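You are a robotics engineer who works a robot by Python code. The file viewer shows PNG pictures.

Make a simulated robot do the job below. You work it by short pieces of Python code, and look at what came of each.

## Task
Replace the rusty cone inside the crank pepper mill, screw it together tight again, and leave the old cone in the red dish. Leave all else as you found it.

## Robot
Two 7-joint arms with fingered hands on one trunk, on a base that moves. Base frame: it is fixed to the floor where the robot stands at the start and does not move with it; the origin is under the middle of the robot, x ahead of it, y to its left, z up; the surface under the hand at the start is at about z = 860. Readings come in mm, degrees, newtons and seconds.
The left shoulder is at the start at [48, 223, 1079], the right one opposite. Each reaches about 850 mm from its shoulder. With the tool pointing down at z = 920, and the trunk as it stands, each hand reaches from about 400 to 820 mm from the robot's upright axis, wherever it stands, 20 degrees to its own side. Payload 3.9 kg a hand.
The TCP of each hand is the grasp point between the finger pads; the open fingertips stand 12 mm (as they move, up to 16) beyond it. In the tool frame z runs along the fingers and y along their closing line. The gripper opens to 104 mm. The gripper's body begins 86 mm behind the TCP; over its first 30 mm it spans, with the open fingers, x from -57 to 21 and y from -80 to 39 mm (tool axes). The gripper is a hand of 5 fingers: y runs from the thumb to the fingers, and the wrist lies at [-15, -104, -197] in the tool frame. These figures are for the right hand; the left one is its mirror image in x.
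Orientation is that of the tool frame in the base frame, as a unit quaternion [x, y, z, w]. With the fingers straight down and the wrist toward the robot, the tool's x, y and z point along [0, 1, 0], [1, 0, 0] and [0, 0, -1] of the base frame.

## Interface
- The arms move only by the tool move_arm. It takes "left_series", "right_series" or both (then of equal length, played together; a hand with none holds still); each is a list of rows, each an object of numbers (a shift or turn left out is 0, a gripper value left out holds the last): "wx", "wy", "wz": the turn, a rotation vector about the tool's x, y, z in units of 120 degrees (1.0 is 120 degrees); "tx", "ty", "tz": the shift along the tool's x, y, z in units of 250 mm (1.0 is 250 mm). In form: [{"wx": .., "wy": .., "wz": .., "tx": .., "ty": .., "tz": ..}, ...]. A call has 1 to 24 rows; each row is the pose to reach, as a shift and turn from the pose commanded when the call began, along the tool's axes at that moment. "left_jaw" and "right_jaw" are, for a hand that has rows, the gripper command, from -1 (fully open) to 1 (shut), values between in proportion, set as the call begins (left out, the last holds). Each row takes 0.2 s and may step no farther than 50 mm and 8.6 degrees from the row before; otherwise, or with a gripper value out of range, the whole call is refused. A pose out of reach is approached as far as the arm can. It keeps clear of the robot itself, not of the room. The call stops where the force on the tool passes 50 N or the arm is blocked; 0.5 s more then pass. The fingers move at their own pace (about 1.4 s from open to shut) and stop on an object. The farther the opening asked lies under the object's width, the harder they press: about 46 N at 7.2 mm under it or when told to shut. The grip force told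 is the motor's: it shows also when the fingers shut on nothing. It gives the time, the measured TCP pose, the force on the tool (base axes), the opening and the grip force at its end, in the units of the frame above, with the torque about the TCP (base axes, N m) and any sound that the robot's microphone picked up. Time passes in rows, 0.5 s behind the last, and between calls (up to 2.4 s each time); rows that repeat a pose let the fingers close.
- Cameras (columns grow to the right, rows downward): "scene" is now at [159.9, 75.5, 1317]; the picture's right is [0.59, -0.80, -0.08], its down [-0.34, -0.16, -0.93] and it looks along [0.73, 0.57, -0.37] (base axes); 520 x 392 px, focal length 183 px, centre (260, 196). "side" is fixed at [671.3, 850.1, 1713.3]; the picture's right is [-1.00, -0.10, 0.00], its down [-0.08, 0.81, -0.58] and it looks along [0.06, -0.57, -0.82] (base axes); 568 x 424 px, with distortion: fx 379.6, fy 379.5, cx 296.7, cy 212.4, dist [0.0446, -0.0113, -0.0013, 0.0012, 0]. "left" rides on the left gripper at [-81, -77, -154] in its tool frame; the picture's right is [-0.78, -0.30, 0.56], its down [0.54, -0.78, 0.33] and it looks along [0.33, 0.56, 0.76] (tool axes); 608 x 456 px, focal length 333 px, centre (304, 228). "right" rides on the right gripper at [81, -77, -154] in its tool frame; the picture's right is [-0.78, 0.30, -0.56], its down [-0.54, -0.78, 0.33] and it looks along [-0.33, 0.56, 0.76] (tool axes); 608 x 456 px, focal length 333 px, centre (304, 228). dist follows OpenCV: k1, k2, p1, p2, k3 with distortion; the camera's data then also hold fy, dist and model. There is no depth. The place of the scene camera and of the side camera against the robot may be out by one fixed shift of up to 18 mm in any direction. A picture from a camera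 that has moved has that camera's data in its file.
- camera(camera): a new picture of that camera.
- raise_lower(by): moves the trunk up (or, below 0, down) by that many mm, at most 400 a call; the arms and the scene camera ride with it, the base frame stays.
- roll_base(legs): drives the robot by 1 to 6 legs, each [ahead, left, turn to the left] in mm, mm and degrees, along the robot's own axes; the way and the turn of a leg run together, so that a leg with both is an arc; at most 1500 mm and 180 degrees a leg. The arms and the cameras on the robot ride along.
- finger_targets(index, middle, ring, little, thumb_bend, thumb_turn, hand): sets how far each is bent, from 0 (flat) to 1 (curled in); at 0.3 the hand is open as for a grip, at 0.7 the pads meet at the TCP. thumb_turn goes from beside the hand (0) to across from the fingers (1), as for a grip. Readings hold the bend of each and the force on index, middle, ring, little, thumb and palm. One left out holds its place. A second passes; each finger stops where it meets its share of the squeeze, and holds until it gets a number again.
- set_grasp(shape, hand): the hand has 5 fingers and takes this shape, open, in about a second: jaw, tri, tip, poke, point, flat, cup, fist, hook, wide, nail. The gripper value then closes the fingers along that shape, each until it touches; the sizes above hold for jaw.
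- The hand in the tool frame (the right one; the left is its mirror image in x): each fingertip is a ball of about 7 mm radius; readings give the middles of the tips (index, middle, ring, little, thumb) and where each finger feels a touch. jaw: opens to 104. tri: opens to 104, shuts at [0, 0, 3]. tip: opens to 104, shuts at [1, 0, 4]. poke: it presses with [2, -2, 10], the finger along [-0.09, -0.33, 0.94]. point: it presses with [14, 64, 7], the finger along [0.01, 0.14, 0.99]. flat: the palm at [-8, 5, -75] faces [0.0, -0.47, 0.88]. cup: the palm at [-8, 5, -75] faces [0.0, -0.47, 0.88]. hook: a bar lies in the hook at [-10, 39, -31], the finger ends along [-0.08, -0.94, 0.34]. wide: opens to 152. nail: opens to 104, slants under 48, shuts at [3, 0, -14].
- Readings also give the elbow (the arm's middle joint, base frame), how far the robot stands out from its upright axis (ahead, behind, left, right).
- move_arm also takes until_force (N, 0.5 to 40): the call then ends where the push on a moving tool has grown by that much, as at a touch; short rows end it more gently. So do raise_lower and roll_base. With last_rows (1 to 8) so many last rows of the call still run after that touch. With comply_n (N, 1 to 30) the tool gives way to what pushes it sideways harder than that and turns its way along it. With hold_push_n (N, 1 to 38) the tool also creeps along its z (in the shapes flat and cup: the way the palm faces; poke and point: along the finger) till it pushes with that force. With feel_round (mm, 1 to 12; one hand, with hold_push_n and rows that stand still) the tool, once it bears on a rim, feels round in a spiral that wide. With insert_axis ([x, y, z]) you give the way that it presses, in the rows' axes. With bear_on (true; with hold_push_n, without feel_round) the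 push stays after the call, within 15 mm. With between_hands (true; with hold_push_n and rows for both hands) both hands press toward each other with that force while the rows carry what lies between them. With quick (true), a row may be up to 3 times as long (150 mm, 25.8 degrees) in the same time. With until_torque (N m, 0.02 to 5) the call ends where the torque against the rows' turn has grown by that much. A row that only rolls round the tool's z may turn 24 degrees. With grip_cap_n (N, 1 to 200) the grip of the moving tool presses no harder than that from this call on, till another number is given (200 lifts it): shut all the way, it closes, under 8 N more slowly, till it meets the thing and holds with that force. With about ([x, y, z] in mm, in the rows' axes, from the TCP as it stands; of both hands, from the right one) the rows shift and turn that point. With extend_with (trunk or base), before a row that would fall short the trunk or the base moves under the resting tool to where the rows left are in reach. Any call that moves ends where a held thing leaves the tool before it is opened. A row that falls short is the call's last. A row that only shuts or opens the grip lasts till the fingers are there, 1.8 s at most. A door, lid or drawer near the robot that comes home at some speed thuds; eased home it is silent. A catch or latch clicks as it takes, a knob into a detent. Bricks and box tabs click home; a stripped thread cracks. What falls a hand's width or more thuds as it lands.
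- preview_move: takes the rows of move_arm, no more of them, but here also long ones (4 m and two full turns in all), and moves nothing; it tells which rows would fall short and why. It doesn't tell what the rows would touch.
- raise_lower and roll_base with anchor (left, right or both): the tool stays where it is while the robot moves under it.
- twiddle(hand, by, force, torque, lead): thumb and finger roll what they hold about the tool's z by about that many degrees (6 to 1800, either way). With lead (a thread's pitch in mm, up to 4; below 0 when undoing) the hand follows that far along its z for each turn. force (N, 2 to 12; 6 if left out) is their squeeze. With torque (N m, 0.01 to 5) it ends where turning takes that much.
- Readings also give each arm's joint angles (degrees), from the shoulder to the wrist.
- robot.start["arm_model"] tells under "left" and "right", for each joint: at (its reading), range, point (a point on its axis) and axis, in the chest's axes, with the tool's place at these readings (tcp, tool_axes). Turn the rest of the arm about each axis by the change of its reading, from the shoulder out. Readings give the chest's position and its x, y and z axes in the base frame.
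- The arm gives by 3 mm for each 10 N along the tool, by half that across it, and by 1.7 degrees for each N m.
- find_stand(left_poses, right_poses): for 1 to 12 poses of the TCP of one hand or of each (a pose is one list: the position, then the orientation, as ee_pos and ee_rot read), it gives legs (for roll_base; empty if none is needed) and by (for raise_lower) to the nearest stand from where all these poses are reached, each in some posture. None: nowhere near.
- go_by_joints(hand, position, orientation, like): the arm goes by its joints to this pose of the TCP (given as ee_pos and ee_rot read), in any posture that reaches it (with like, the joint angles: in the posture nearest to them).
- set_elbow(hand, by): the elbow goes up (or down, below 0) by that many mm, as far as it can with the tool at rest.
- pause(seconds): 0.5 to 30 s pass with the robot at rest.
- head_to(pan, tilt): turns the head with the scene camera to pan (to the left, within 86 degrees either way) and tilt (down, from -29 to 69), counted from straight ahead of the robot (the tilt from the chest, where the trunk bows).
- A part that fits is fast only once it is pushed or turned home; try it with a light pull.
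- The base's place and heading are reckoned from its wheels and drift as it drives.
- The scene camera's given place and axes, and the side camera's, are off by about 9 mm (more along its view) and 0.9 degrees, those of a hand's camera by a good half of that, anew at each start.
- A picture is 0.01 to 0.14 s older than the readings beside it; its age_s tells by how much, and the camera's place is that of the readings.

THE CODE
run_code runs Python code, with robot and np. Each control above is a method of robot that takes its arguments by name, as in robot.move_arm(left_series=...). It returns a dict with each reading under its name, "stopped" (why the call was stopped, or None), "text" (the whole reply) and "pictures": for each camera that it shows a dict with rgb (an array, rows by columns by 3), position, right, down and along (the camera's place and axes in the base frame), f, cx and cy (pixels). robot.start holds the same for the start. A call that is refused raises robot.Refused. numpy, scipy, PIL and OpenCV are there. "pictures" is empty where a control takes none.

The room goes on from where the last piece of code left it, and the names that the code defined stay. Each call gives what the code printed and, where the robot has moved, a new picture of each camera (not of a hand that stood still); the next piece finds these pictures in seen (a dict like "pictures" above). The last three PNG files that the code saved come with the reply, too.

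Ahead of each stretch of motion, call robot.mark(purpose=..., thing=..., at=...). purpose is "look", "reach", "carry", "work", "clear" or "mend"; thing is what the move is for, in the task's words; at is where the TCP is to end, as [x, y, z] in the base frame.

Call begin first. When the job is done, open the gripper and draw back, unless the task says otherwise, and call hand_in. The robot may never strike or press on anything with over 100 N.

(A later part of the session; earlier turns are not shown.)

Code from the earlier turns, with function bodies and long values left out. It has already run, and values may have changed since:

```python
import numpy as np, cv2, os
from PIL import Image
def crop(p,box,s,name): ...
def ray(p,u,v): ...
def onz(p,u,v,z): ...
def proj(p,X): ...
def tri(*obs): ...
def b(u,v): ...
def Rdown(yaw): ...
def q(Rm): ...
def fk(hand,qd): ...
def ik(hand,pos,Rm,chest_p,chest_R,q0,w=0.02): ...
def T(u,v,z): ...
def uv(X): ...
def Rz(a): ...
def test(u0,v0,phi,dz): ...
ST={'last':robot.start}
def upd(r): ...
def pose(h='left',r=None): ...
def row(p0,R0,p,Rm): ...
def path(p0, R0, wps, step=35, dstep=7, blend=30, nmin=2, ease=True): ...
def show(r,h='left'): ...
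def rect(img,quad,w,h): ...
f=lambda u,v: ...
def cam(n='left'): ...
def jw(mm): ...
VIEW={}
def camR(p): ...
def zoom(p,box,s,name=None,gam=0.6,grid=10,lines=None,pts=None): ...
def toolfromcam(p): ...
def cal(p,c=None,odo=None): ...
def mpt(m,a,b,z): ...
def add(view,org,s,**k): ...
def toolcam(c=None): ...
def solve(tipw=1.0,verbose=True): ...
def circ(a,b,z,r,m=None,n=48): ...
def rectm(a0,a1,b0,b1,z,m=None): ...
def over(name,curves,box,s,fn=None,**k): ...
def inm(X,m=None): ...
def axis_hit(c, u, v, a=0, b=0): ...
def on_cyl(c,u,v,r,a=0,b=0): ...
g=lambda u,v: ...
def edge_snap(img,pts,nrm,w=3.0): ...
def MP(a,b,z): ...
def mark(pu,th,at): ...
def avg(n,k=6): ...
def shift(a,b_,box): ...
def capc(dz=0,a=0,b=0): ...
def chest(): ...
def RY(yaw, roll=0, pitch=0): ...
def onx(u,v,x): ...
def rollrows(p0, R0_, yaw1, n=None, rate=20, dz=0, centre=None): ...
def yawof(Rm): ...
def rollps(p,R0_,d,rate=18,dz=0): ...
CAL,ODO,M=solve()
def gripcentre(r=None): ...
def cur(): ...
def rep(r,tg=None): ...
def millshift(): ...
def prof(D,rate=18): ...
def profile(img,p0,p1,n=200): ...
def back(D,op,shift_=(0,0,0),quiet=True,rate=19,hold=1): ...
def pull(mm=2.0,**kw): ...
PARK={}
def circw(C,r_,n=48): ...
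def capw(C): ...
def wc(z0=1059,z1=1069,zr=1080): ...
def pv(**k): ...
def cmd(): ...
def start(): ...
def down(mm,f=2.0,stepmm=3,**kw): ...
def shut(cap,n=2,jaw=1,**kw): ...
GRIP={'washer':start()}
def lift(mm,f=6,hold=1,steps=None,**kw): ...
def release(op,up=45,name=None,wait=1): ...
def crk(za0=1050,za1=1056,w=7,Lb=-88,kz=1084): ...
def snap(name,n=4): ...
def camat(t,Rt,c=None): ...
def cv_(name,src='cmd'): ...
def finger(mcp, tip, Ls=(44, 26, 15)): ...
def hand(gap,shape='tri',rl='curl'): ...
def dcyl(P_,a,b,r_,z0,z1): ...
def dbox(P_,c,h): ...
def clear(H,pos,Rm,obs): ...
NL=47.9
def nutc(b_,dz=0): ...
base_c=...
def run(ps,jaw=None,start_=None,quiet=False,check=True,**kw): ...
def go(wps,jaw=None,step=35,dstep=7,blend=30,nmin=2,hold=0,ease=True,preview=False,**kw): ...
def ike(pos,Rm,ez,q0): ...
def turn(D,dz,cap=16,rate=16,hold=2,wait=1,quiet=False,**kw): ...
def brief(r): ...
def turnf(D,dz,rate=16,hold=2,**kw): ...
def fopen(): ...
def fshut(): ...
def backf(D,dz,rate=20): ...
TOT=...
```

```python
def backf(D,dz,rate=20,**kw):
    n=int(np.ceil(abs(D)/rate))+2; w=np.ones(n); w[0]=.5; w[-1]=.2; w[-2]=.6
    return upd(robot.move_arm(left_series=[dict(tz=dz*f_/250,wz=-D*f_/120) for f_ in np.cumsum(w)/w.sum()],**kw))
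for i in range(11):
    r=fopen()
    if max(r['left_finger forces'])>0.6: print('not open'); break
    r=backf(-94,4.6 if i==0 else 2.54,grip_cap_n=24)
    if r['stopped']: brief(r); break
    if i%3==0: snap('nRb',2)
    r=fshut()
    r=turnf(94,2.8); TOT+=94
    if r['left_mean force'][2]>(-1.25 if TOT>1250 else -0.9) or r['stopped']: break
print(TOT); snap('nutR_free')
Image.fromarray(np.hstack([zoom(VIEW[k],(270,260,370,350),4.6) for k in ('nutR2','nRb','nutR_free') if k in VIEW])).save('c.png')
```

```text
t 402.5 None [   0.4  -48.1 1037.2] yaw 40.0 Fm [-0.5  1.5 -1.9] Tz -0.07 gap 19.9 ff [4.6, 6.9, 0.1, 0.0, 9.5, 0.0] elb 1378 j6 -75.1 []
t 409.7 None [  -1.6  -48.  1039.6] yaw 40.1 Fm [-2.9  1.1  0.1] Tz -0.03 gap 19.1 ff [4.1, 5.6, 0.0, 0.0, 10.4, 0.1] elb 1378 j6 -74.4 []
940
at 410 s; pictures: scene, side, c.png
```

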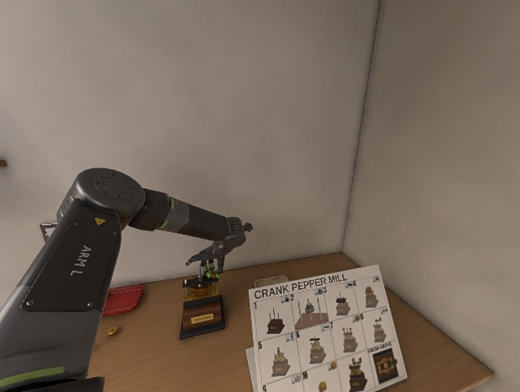

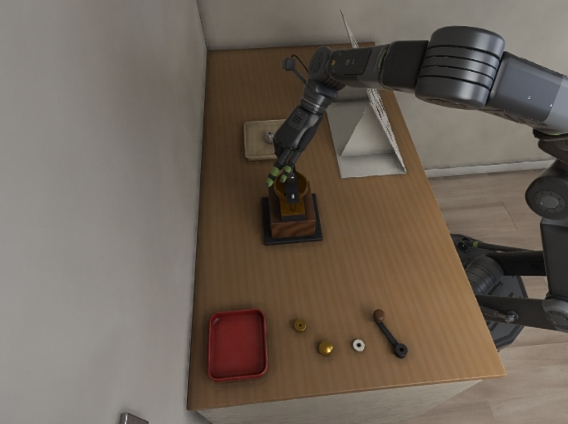

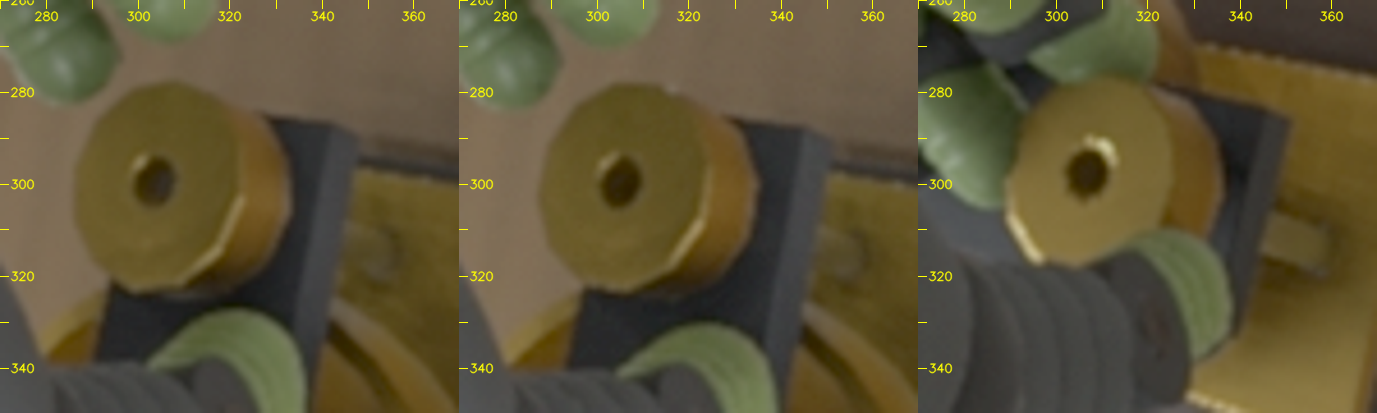

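```python
for i in range(10):
    r=fopen()
    if max(r['left_finger forces'])>0.6: print('not open'); break
    r=backf(-94,2.8 if i==0 else 4.16)
    if r['stopped']: brief(r); break
    snap('nRb',2)
    r=fshut(); f0=r['left_mean force'][2]
    r=turnf(94,4.4); TOT+=94; print('    f0',f0)
    if r['left_mean force'][2]>-1.3 or r['stopped']: break
print(TOT); snap('nutR_free')
Image.fromarray(np.hstack([zoom(VIEW[k],(270,260,370,350),4.6) for k in ('nutR2','nRb','nutR_free') if k in VIEW])).save('c.png')
```

```text
t 416.4 None [   0.2  -48.  1038. ] yaw 39.9 Fm [-0.9 -0.1 -3.8] Tz -0.04 gap 19.3 ff [4.4, 5.4, 0.0, 0.0, 9.7, 0.0] elb 1380 j6 -74.2 []
    f0 1.09
t 423.2 None [  -1.1  -47.3 1039. ] yaw 40.1 Fm [-2.1  2.2 -2. ] Tz -0.02 gap 20.5 ff [4.0, 6.2, 0.0, 0.0, 9.1, 0.0] elb 1381 j6 -74.7 []
    f0 1.49
t 430.1 None [  -0.3  -46.3 1039.4] yaw 39.7 Fm [-1.7  3.  -2.4] Tz 0.0 gap 19.7 ff [6.2, 5.7, 0.0, 0.1, 10.3, 0.1] elb 1378 j6 -74.8 []
    f0 0.64
t 437.2 None [   1.6  -45.3 1039.4] yaw 40.1 Fm [-0.1  3.1 -4. ] Tz -0.01 gap 20.7 ff [3.6, 5.4, 0.1, 0.1, 6.4, 0.0] elb 1381 j6 -74.1 []
    f0 0.7
t 444.3 None [   0.2  -46.8 1039. ] yaw 40.2 Fm [-1.9  2.4 -4.7] Tz 0.02 gap 20.9 ff [3.7, 4.3, 0.0, 0.1, 7.1, 0.0] elb 1379 j6 -74.6 []
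    f0 0.95
t 452.0 None [  -0.6  -47.4 1041. ] yaw 39.9 Fm [-0.6  3.1 -1. ] Tz -0.02 gap 20.4 ff [5.0, 5.6, 0.0, 0.0, 7.4, 0.0] elb 1379 j6 -75.1 []
    f0 0.69
1504
at 452 s; pictures: scene, side, c.png
```

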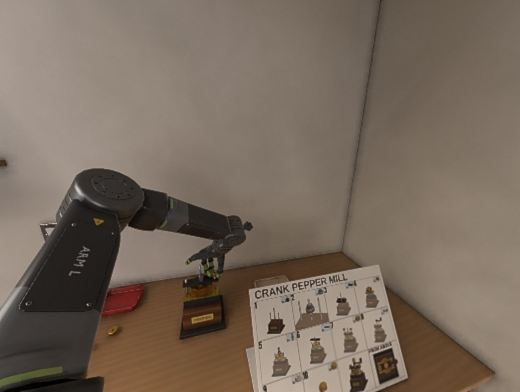

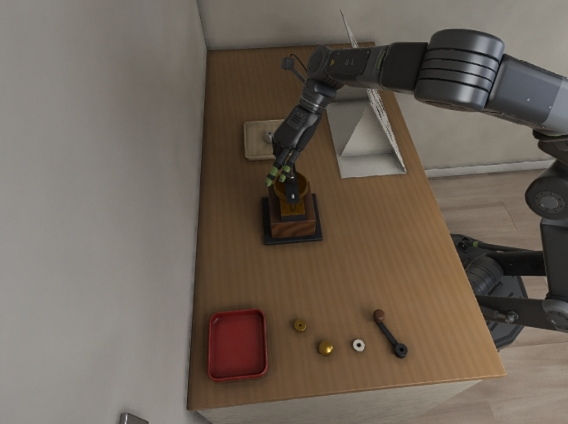

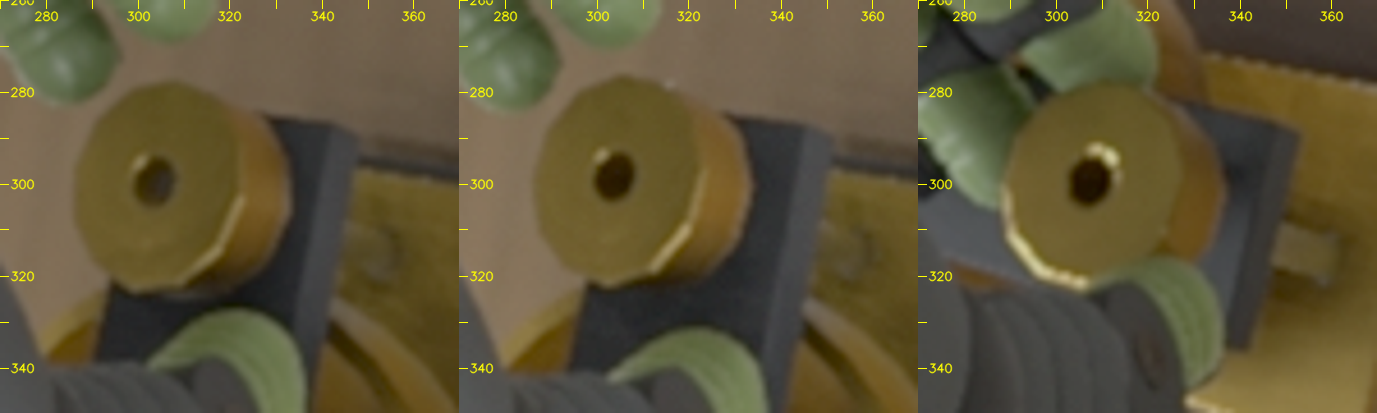

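```python
GRIP['nutR']=start(); print(inm(GRIP['nutR'][0]))
mark('carry','right thumb nut of the pepper mill',GRIP['nutR'][0]+[0,0,18])
r=lift(18,f=2.8,steps=[1.5,3,5,9,14,18],hold=2); v=snap('nutR_up')
over('nutR_up',[circ(0,-NL,1024.5,2.5),circ(0,-NL,1020,3)]+base_c,(260,240,420,380),7,'a.png')
```

```text
[   0.04  -48.   1041.7 ]
t 453.8 stop None | mill [  -0.97  -49.85 1058.39] yaw 39.8 err [-1.   -1.85 -1.31] rot [ 0.05  0.2  -0.25] F [ 0.45  0.21 -0.7 ] Fm [ 0.12 -0.07  0.06] Tq [-0.    0.03 -0.02] gap 20.4 gf 8.7 ff [4.9, 4.4, 0.0, 0.0, 7.9, 0.0] tips [[-6.9, 15.4, 5.9], [10.6, 10.0, 4.6], [-3.3, -19.2, 5.2]] [[-5.4, 11.1, 6.8], [7.0, 6.4, 5.5], None, None, [-3.6, -14.4, 4.5]]
   joints [-40.0, 128.0, 16.1, 89.9, 85.1, -76.7, 117.3] elbow [ 559.  271. 1389.]
at 454 s; pictures: scene, left, side, a.png
```

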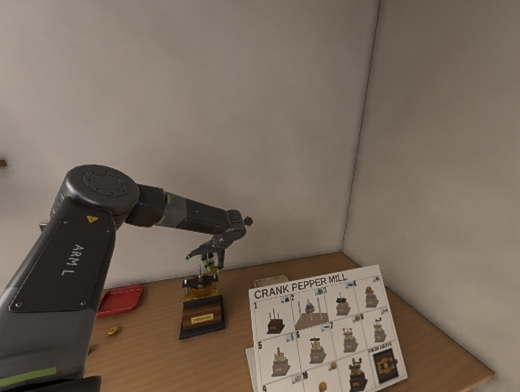

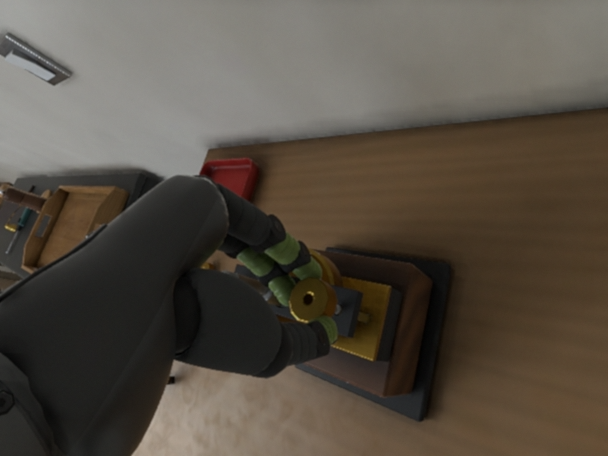

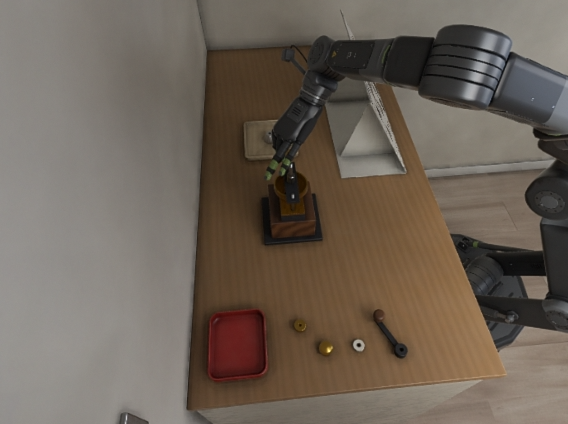

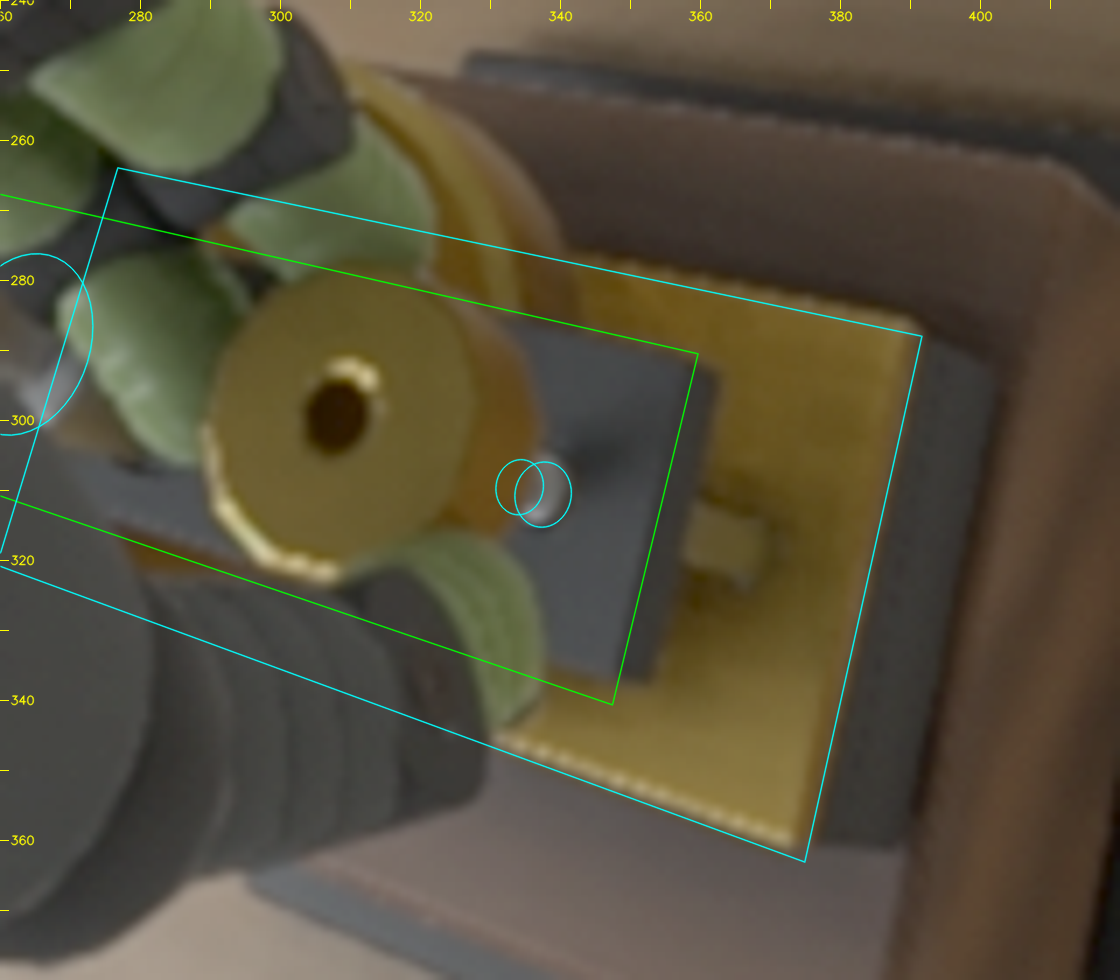

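```python
def sim(wps,q0=None,s0=None,every=3,**k):
    cp,cR=chest(); qq=np.array(q0 if q0 is not None else ST['last']['left_joint angles'],float)
    ps=path(*(s0 or start()),wps,**k)
    for i,(p_,R_) in enumerate(ps):
        qq,e,pts=ik('left',p_,R_,cp,cR,qq)
        if i%every==0 or i==len(ps)-1: print('  ',inm(p_).round(0),qq.round(0),round(e,1),uv(pts[3]).round(0))
    return qq
w=[(MP(-5,-48,1112),RY(35)),(MP(-30,90,1108),RY(28)),(MP(-55,250,1020),RY(28)),(MP(-60,283,940),RY(28)),(MP(-60,283,884),RY(28))]
qq=sim(w,step=40,blend=[15,60,50,30]); go(w,step=40,blend=[15,60,50,30],preview=True)
```

```text
[  -2.  -48. 1077.] [-37. 127.  16.  90.  85. -77. 115.] 0.0 [ 554.  279. 1391.]
   [ -19.   29. 1110.] [ -8. 117.  -3. 103.  77. -80. 104.] 0.0 [ 523.  380. 1384.]
   [ -37.  137. 1082.] [ 19. 125. -42. 112.  74. -62.  99.] 0.0 [ 460.  436. 1412.]
   [ -53.  235. 1024.] [ 26. 128. -67. 113.  64. -44. 101.] 0.0 [ 432.  457. 1415.]
   [-60. 282. 924.] [ 33. 118. -87. 107.  43. -36. 116.] 0.0 [ 458.  472. 1359.]
   [-60. 283. 884.] [ 35. 113. -92. 104.  36. -36. 122.] 0.0 [ 474.  470. 1331.]
15 every row is in reach
at 454 s; pictures: scene, side
```

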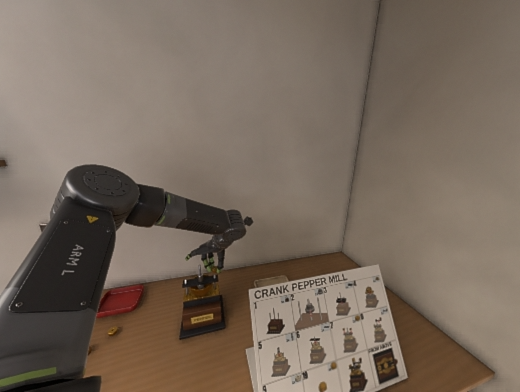

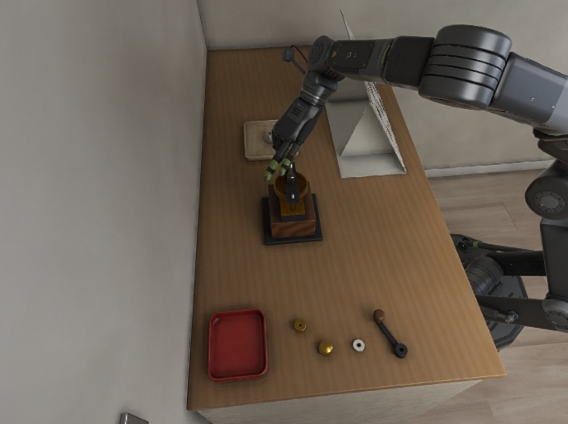

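```python
mark('carry','right thumb nut of the pepper mill',MP(-60,283,875))
r=go(w,step=40,blend=[15,60,50,30])
r=down(18,1.5,2.0); PARK['nutR']=start(); print(inm(PARK['nutR'][0])); snap('nutR_down')
mark('clear','right thumb nut of the pepper mill',PARK['nutR'][0]+[0,0,45])
r=fopen(); rep(r)
p,Rm=start(); r=run([(p+[0,0,h],Rm) for h in (4,18,36,45)]); snap('nutR_parked')
Image.fromarray(np.hstack([zoom(VIEW['nutR_down'],(260,250,390,360),5),zoom(VIEW['nutR_parked'],(260,250,390,360),5)])).save('c.png')
```

```text
t 457.7 stop None | mill [-59.22 283.91 883.4 ] yaw 28.2 err [ 0.78  0.91 -0.6 ] rot [ 0.02 -0.2   0.16] F [ 0.76 -0.27 -0.5 ]  Tq [0.04 0.01 0.02] gap 20.2 gf 8.3 ff [4.8, 4.1, 0.0, 0.0, 7.3, 0.0] tips [[-6.9, 15.4, 5.9], [10.6, 10.0, 4.6], [-3.3, -19.2, 5.2]] [[-5.6, 10.6, 5.8], [7.6, 6.6, 4.4], None, None, [-3.0, -13.6, 5.5]]
   joints [39.4, 113.1, -94.4, 104.5, 36.3, -38.1, 120.0] elbow [ 469.  477. 1328.]
t 459.5 stop stopped in row 7 (left hand): the force on the tool changed by as much as was asked; the commanded pose now lies on the row's line, as far along as the tool got | mill [-59.36 283.3  874.41] yaw 28.2 err [0.52 0.41 7.71] rot [-0.12 -0.12  0.21] F [-0.27  0.16  0.3 ]  Tq [ 0.01 -0.    0.01] gap 19.9 gf 8.2 ff [5.0, 4.1, 0.1, 0.0, 7.8, 0.0] tips [[-6.6, 14.5, 5.8], [10.6, 10.0, 4.6], [-3.3, -19.2, 5.2]] [[-6.7, 10.6, 5.4], [6.9, 7.9, 5.3], None, None, [-3.4, -14.3, 4.6]]
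   > stopped in row 7 (left hand): the force on the tool changed by as much as was asked; the commanded pose now lies on the row's line, as far along as the tool got
   joints [39.7, 112.0, -95.5, 103.8, 35.0, -38.0, 121.4] elbow [ 471.  479. 1322.]
[-59.98 282.91 874.7 ]
t 460.8 stop None | mill [-59.46 283.24 874.48] yaw 28.2 F [0.06 0.29 0.2 ] Fm [ 0.08 -0.11  0.1 ] Tq [ 0.02 -0.02 -0.02] gap 38.6 gf 0.1 ff [0.0, 0.0, 0.0, 0.0, 0.0, 0.1] tips [[-6.4, 24.5, 4.2], [10.9, 25.1, 4.3], [0.4, -27.7, 3.1]] 
t 462.0 stop None | mill [-59.78 282.66 920.3 ] yaw 28.2 err [ 0.27 -0.36  0.6 ] rot [-0.06 -0.19  0.17] F [ 0.43  0.11 -0.7 ]  Tq [0.02 0.02 0.02] gap 38.6 gf 0.1 ff [0.1, 0.1, 0.0, 0.0, 0.1, 0.1] tips [[-6.4, 24.5, 4.2], [10.9, 25.1, 4.3], [0.4, -27.7, 3.1]] 
   joints [37.5, 118.2, -89.2, 107.8, 42.6, -38.7, 114.1] elbow [ 455.  482. 1349.]
at 462 s; pictures: scene, left, side, c.png
```

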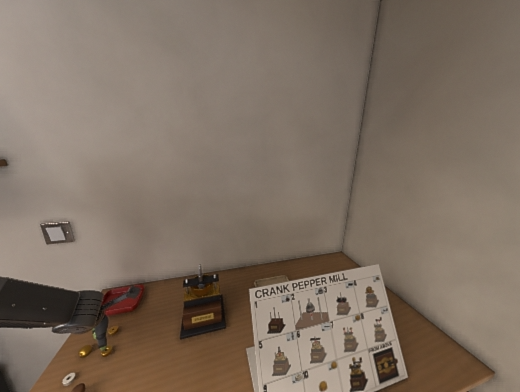

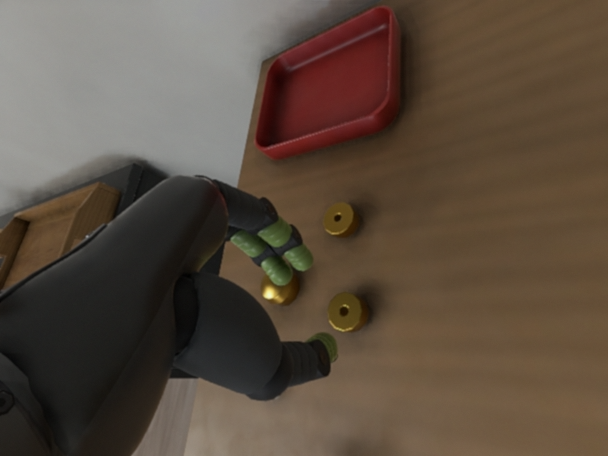

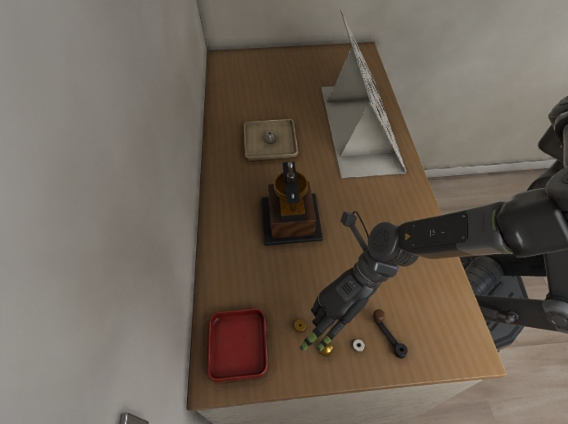

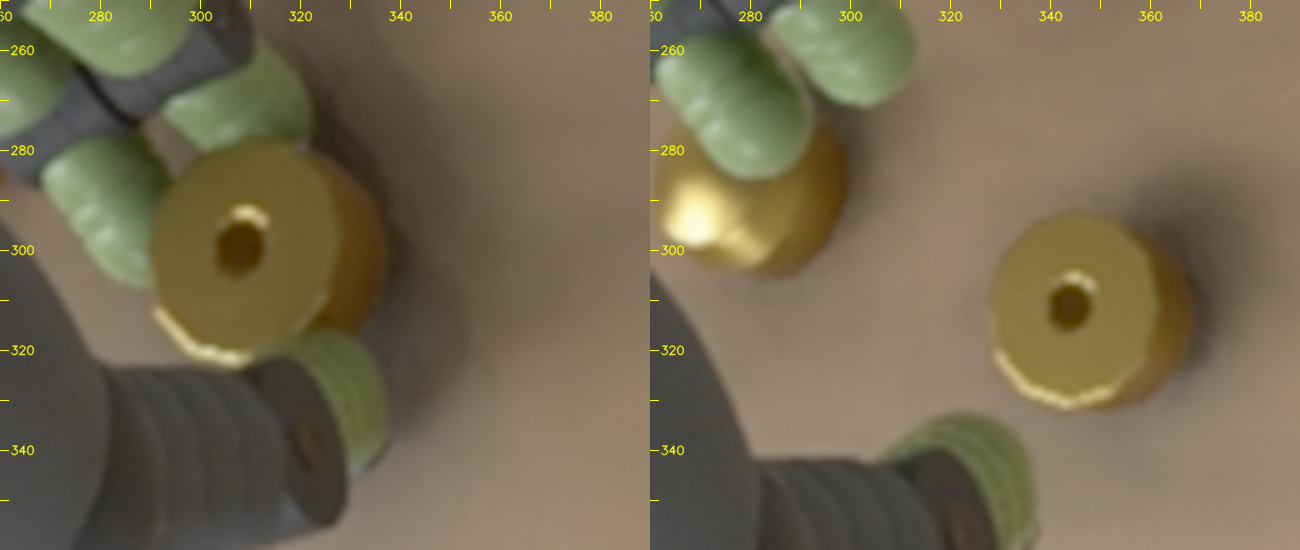

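```python
print(clear(hand(46),MP(0,0,1023),RY(0),['rod','sleeve','rodL','bowl']),clear(hand(24),MP(0,0,1023),RY(0),['rod','sleeve','rodL','bowl']))
mark('reach','bridge of the pepper mill',MP(0,0,1023))
w=[(MP(-45,245,1030),RY(25)),(MP(-8,90,1112),RY(8)),(MP(0,0,1108),RY(0)),(MP(0,0,1072),RY(0))]
r=go(w,step=40,blend=[60,50,12],jaw=jw(46),hold=1); print(r['left_shape'],r['left_fingertips'])
v=snap('br1')
def brc(zt=1020,zb=1014,w=14.5): return [(rectm(-w,w,-60,60,zt),(0,255,0)),(rectm(-w,w,-60,60,zb),(255,0,255))]
over('br1',brc()+[circ(0,0,1079.5,3),circ(0,0,1043,9.3),circ(0,-NL,1025,2.5),circ(0,NL,1025,2.5),circ(0,0,1006,41),rectm(-M['hw'],M['hw'],-60,60,M['zh'])],(260,220,490,410),5.4,'a.png')
```

```text
[(6.0, 'bowl', 'middle'), (13.3, 'rod', 'ring'), (14.1, 'sleeve', 'thumb'), (27.7, 'rodL', 'ring')] [(3.1, 'sleeve', 'thumb'), (5.9, 'bowl', 'index'), (8.3, 'rod', 'thumb'), (27.7, 'rodL', 'ring')]
t 465.0 stop None | mill [   1.71   -2.15 1069.94] yaw -0.2 err [ 1.71 -2.15 -2.06] rot [-0.15  0.   -0.2 ] F [0.13 1.1  0.3 ]  Tq [-0.04  0.01 -0.01] gap 46.2 gf 0.1 ff [0.0, 0.0, 0.0, 0.1, 0.1, 0.1] tips [[-7.8, 29.8, 4.7], [8.1, 30.5, 4.2], [0.3, -31.1, 3.0]] 
   joints [-1.6, 106.0, -7.0, 102.8, 67.3, -64.7, 76.1] elbow [ 532.  410. 1327.]
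tri [[-7.8, 29.8, 4.7], [8.1, 30.5, 4.2], [24.7, -6.6, -55.0], [35.9, -8.6, -61.5], [0.3, -31.1, 3.0]]
at 465 s; pictures: scene, left, side, a.png
```

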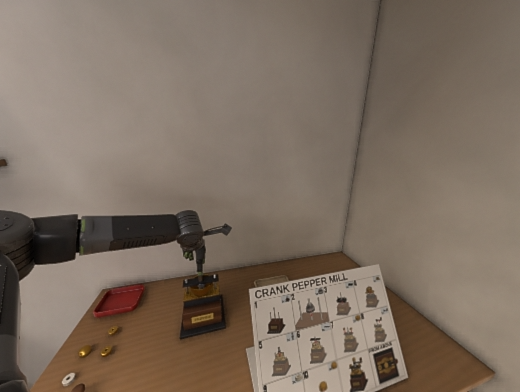

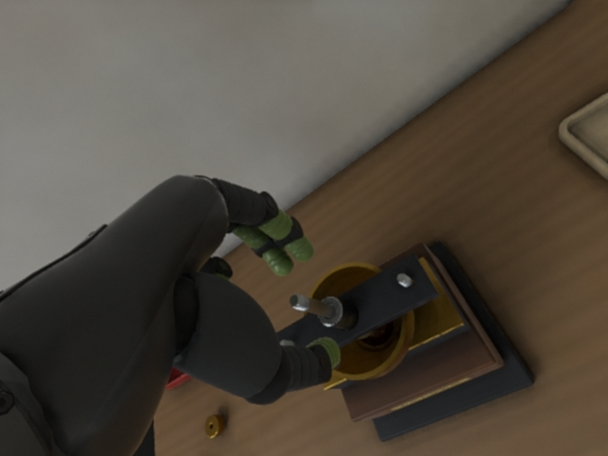

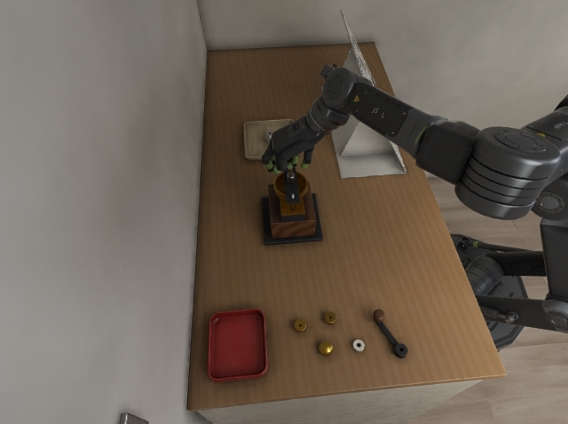

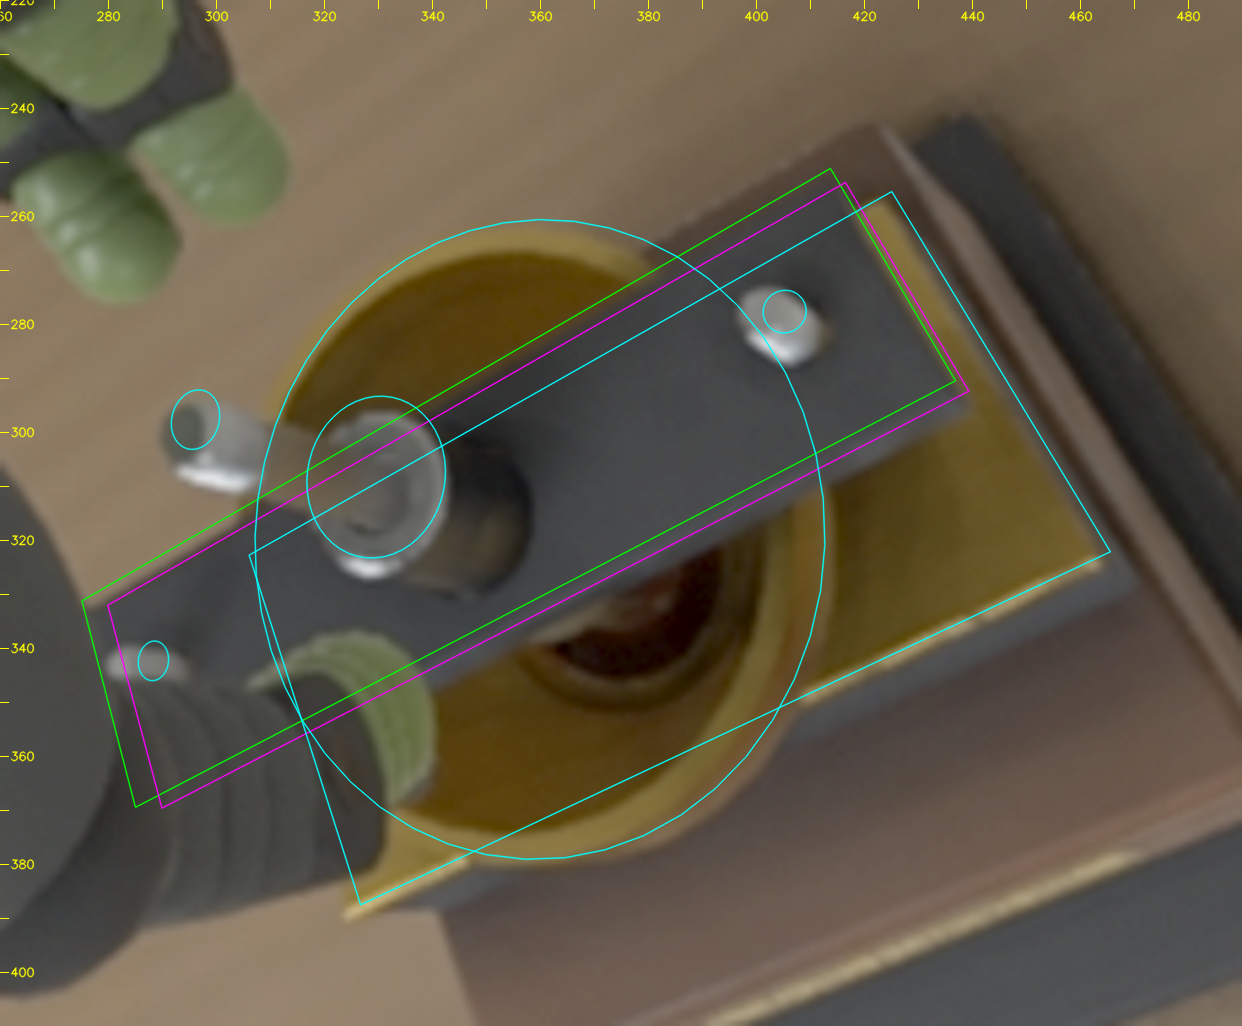

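```python
r=go([(MP(0.3,0,1045),RY(0)),(MP(0.3,0,1022.3),RY(0))],step=14,blend=5,hold=2,jaw=jw(42),until_force=4)
v=snap('br2')
over('br2',brc()+[circ(0,0,1079.5,3),circ(0,0,1043,9.3),circ(0,-NL,1029.5,2.2),circ(0,0,1008.5,41),rectm(-M['hw'],M['hw'],-60,60,M['zh'])],(220,200,480,410),4.8,'a.png')
```

```text
t 467.6 stop None | mill [  -0.11   -1.09 1023.74] yaw -0.2 err [-0.41 -1.09  1.44] rot [-0.22 -0.03 -0.24] F [-0.27 -1.27  0.  ] Fm [-0.31 -0.23 -0.22] Tq [0.   0.   0.02] gap 42.0 gf 0.0 ff [0.0, 0.1, 0.0, 0.0, 0.1, 0.0] tips [[-8.5, 27.9, 2.9], [8.5, 28.1, 4.1], [0.3, -29.3, 2.8]] 
   joints [-6.5, 102.3, -7.4, 103.4, 60.8, -61.8, 80.5] elbow [ 538.  405. 1308.]
at 468 s; pictures: scene, left, side, a.png
```

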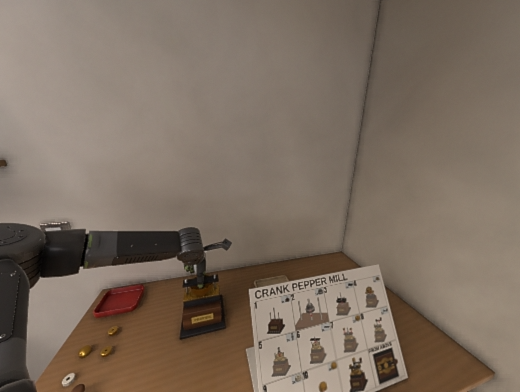

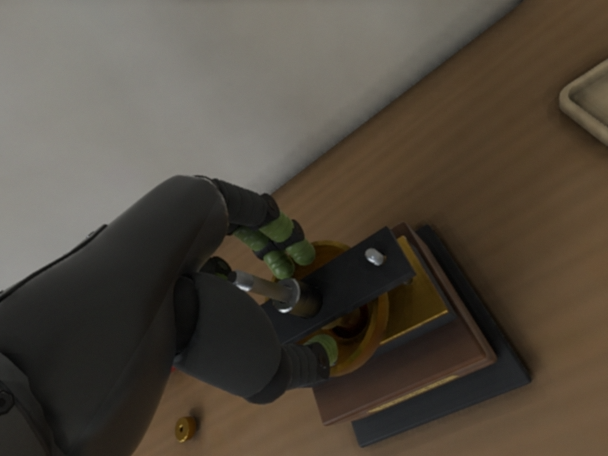

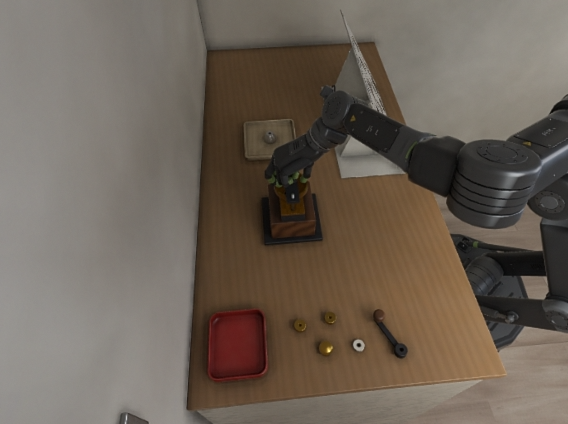

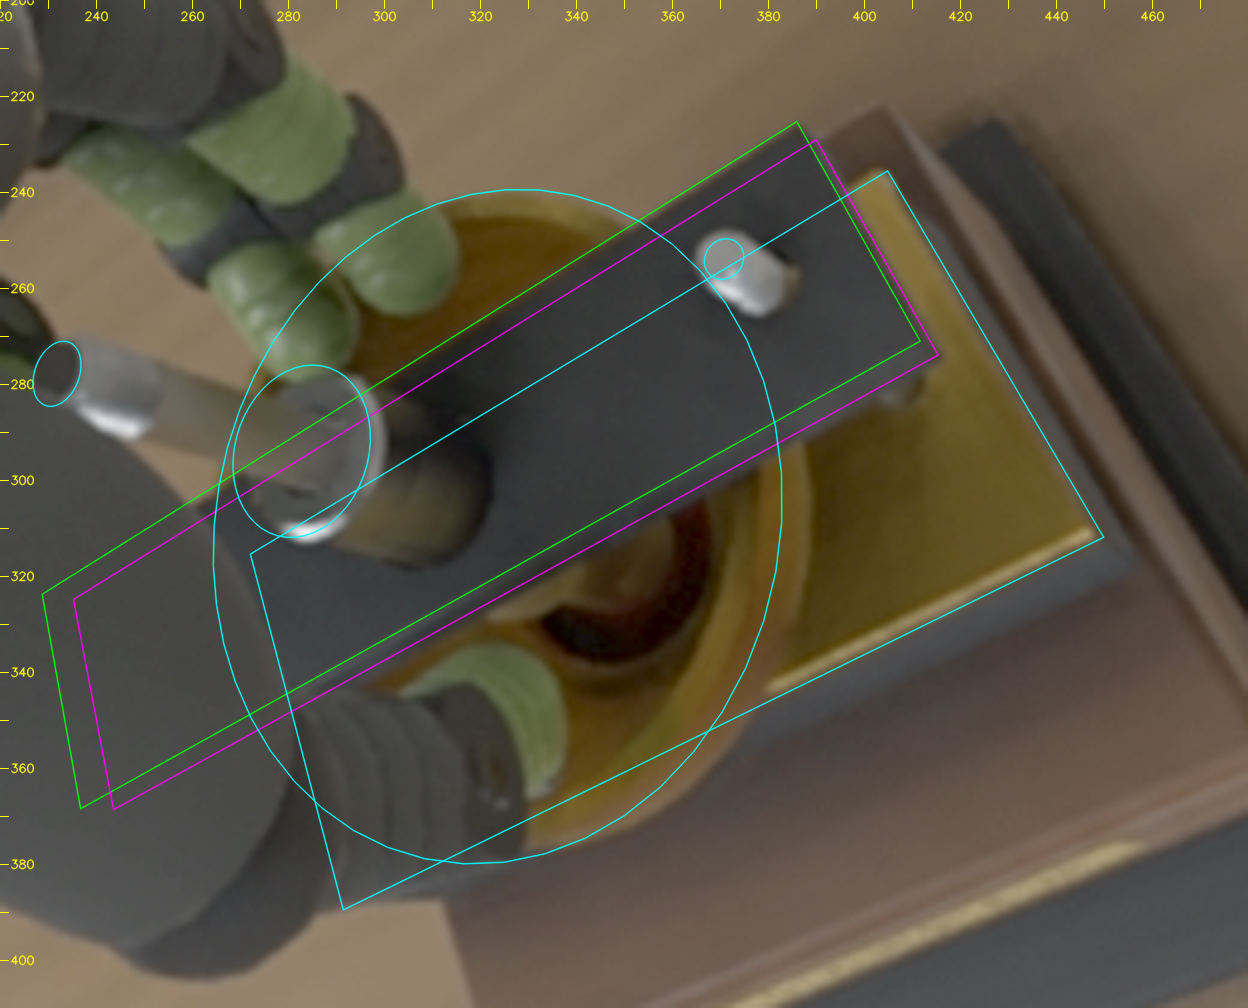

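```python
mark('carry','bridge of the pepper mill',MP(0,0,1100))
r=upd(robot.move_arm(left_series=[dict(tz=0.7/250)]*8,left_jaw=1,grip_cap_n=14)); rep(r); snap('br3'); GRIP['bridge']=start()
r=lift(78,f=5,steps=[2,5,9,14,19,24,29,34,39,44,49,54,59,64,69,74,78]); snap('br4')
Image.fromarray(np.hstack([zoom(VIEW['br3'],(220,200,460,400),3),zoom(VIEW['br4'],(220,200,460,400),3)])).save('c.png')
```

```text
t 470.9 stop None | mill [   0.44   -1.81 1022.31] yaw -0.3 F [ 1.26 -0.78  0.  ] Fm [0.2  0.08 0.09] Tq [ 0.01  0.02 -0.01] gap 24.9 gf 13.8 ff [6.8, 6.7, 0.1, 0.0, 12.4, 0.1] tips [[-8.4, 19.7, 3.8], [9.5, 19.3, 4.7], [0.2, -20.9, 2.8]] [[-8.9, 13.9, 4.0], [8.5, 14.5, 4.7], None, None, [-0.3, -15.7, 3.9]]
t 472.1 stop stopped in row 3 (left hand): the force on the tool changed by as much as was asked; the commanded pose now lies on the row's line, as far along as the tool got | mill [   1.35   -0.42 1028.18] yaw -0.1 err [  1.05  -0.45 -71.52] rot [-0.2  -0.3  -0.12] F [0.31 0.03 3.7 ]  Tq [ 0.01 -0.04  0.03] gap 18.1 gf 14.4 ff [4.0, 9.1, 0.0, 0.0, 9.1, 0.0] tips [[-8.8, 13.9, 2.7], [8.7, 16.6, 3.0], [-0.4, -13.8, 2.1]] [[-12.0, 13.8, 10.8], [7.8, 13.7, 11.0], None, None, [3.1, -13.5, 8.2]]
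   > stopped in row 3 (left hand): the force on the tool changed by as much as was asked; the commanded pose now lies on the row's line, as far along as the tool got
   joints [-5.4, 102.6, -7.9, 103.5, 61.0, -62.1, 80.2] elbow [ 537.  409. 1307.]
at 472 s; pictures: scene, left, side, c.png
```

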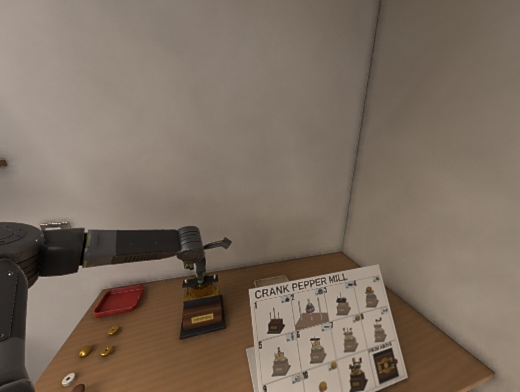

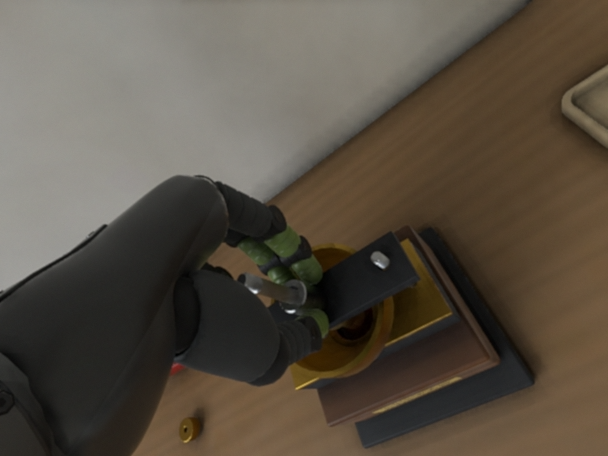

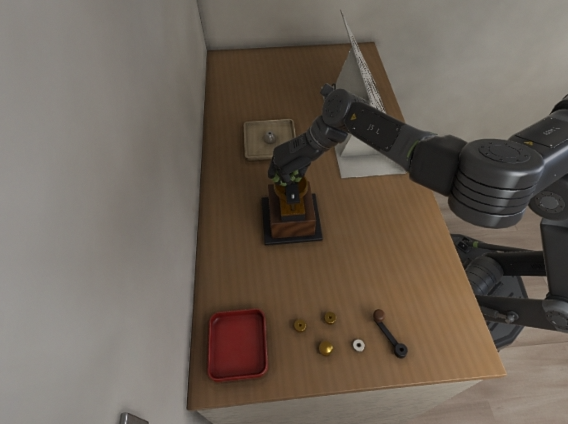

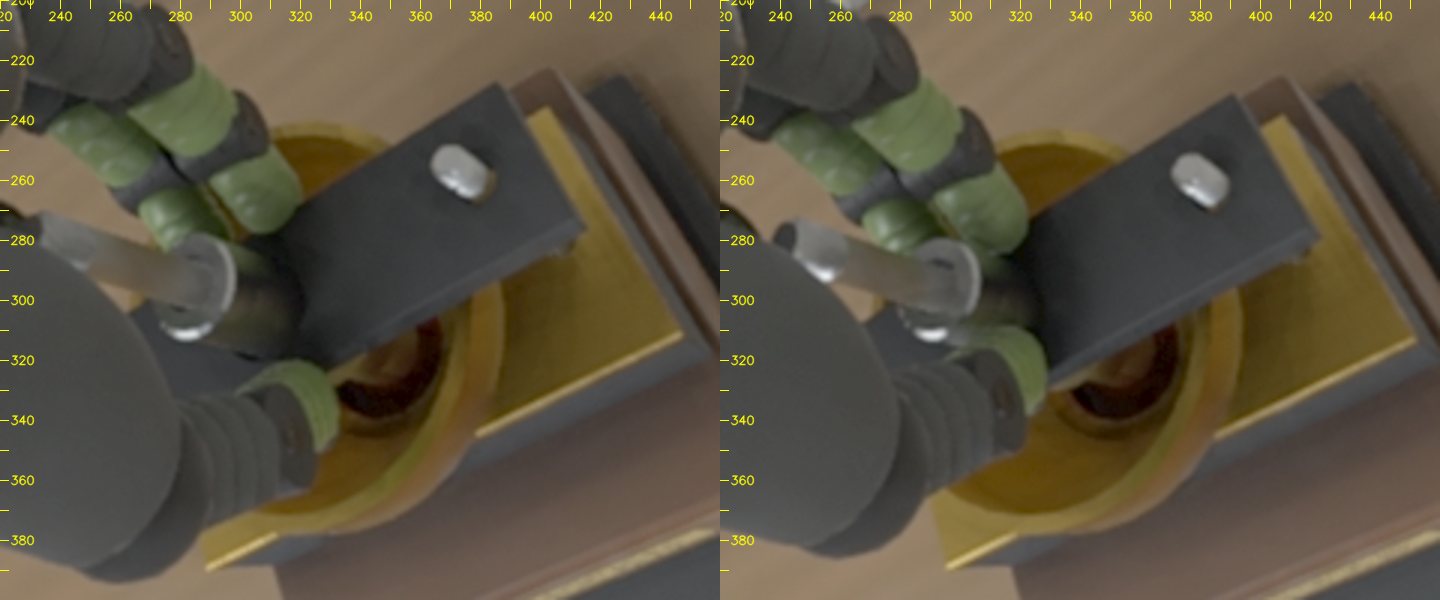

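```python
mark('mend','bridge of the pepper mill',MP(0.3,0,1018.5))
p,Rm=start()
r=run([(p,Rm),(p,Rm),(MP(0.3,0,1023),RY(0)),(MP(0.3,0,1018.5),RY(0)),(MP(0.3,0,1018.5),RY(0))],jaw=jw(39),until_force=8)
r=shut(20,5); snap('br5')
zoom(VIEW['br5'],(220,200,460,400),5,'c.png')
```

```text
t 473.9 stop None | mill [  -0.13   -0.13 1017.79] yaw -0.3 err [-0.43 -0.13 -0.71] rot [-0.17  0.06 -0.25] F [ 0.03 -0.31 -0.1 ]  Tq [-0.02 -0.01 -0.01] gap 38.7 gf 0.1 ff [0.0, 0.3, 0.0, 0.1, 0.0, 0.0] tips [[-8.2, 25.8, 4.3], [9.0, 25.7, 4.7], [0.1, -28.2, 3.3]] [None, [10.8, 34.5, 7.3], None, None, None]
   joints [-7.0, 101.4, -7.3, 103.3, 59.7, -61.8, 80.6] elbow [ 539.  407. 1297.]
t 476.0 stop None | mill [   1.04   -0.4  1017.15] yaw -0.3 F [ 0.55  0.19 -0.2 ] Fm [-0.   -0.02  0.05] Tq [ 0.03 -0.01  0.03] gap 23.5 gf 19.7 ff [9.5, 9.5, 0.0, 0.0, 18.9, 0.0] tips [[-8.6, 19.2, 4.0], [9.3, 19.0, 3.8], [-0.4, -19.9, 3.1]] [[-9.3, 13.8, 4.3], [8.8, 13.8, 4.5], None, None, [-0.2, -15.7, 3.2]]
at 476 s; pictures: scene, left, side, c.png
```

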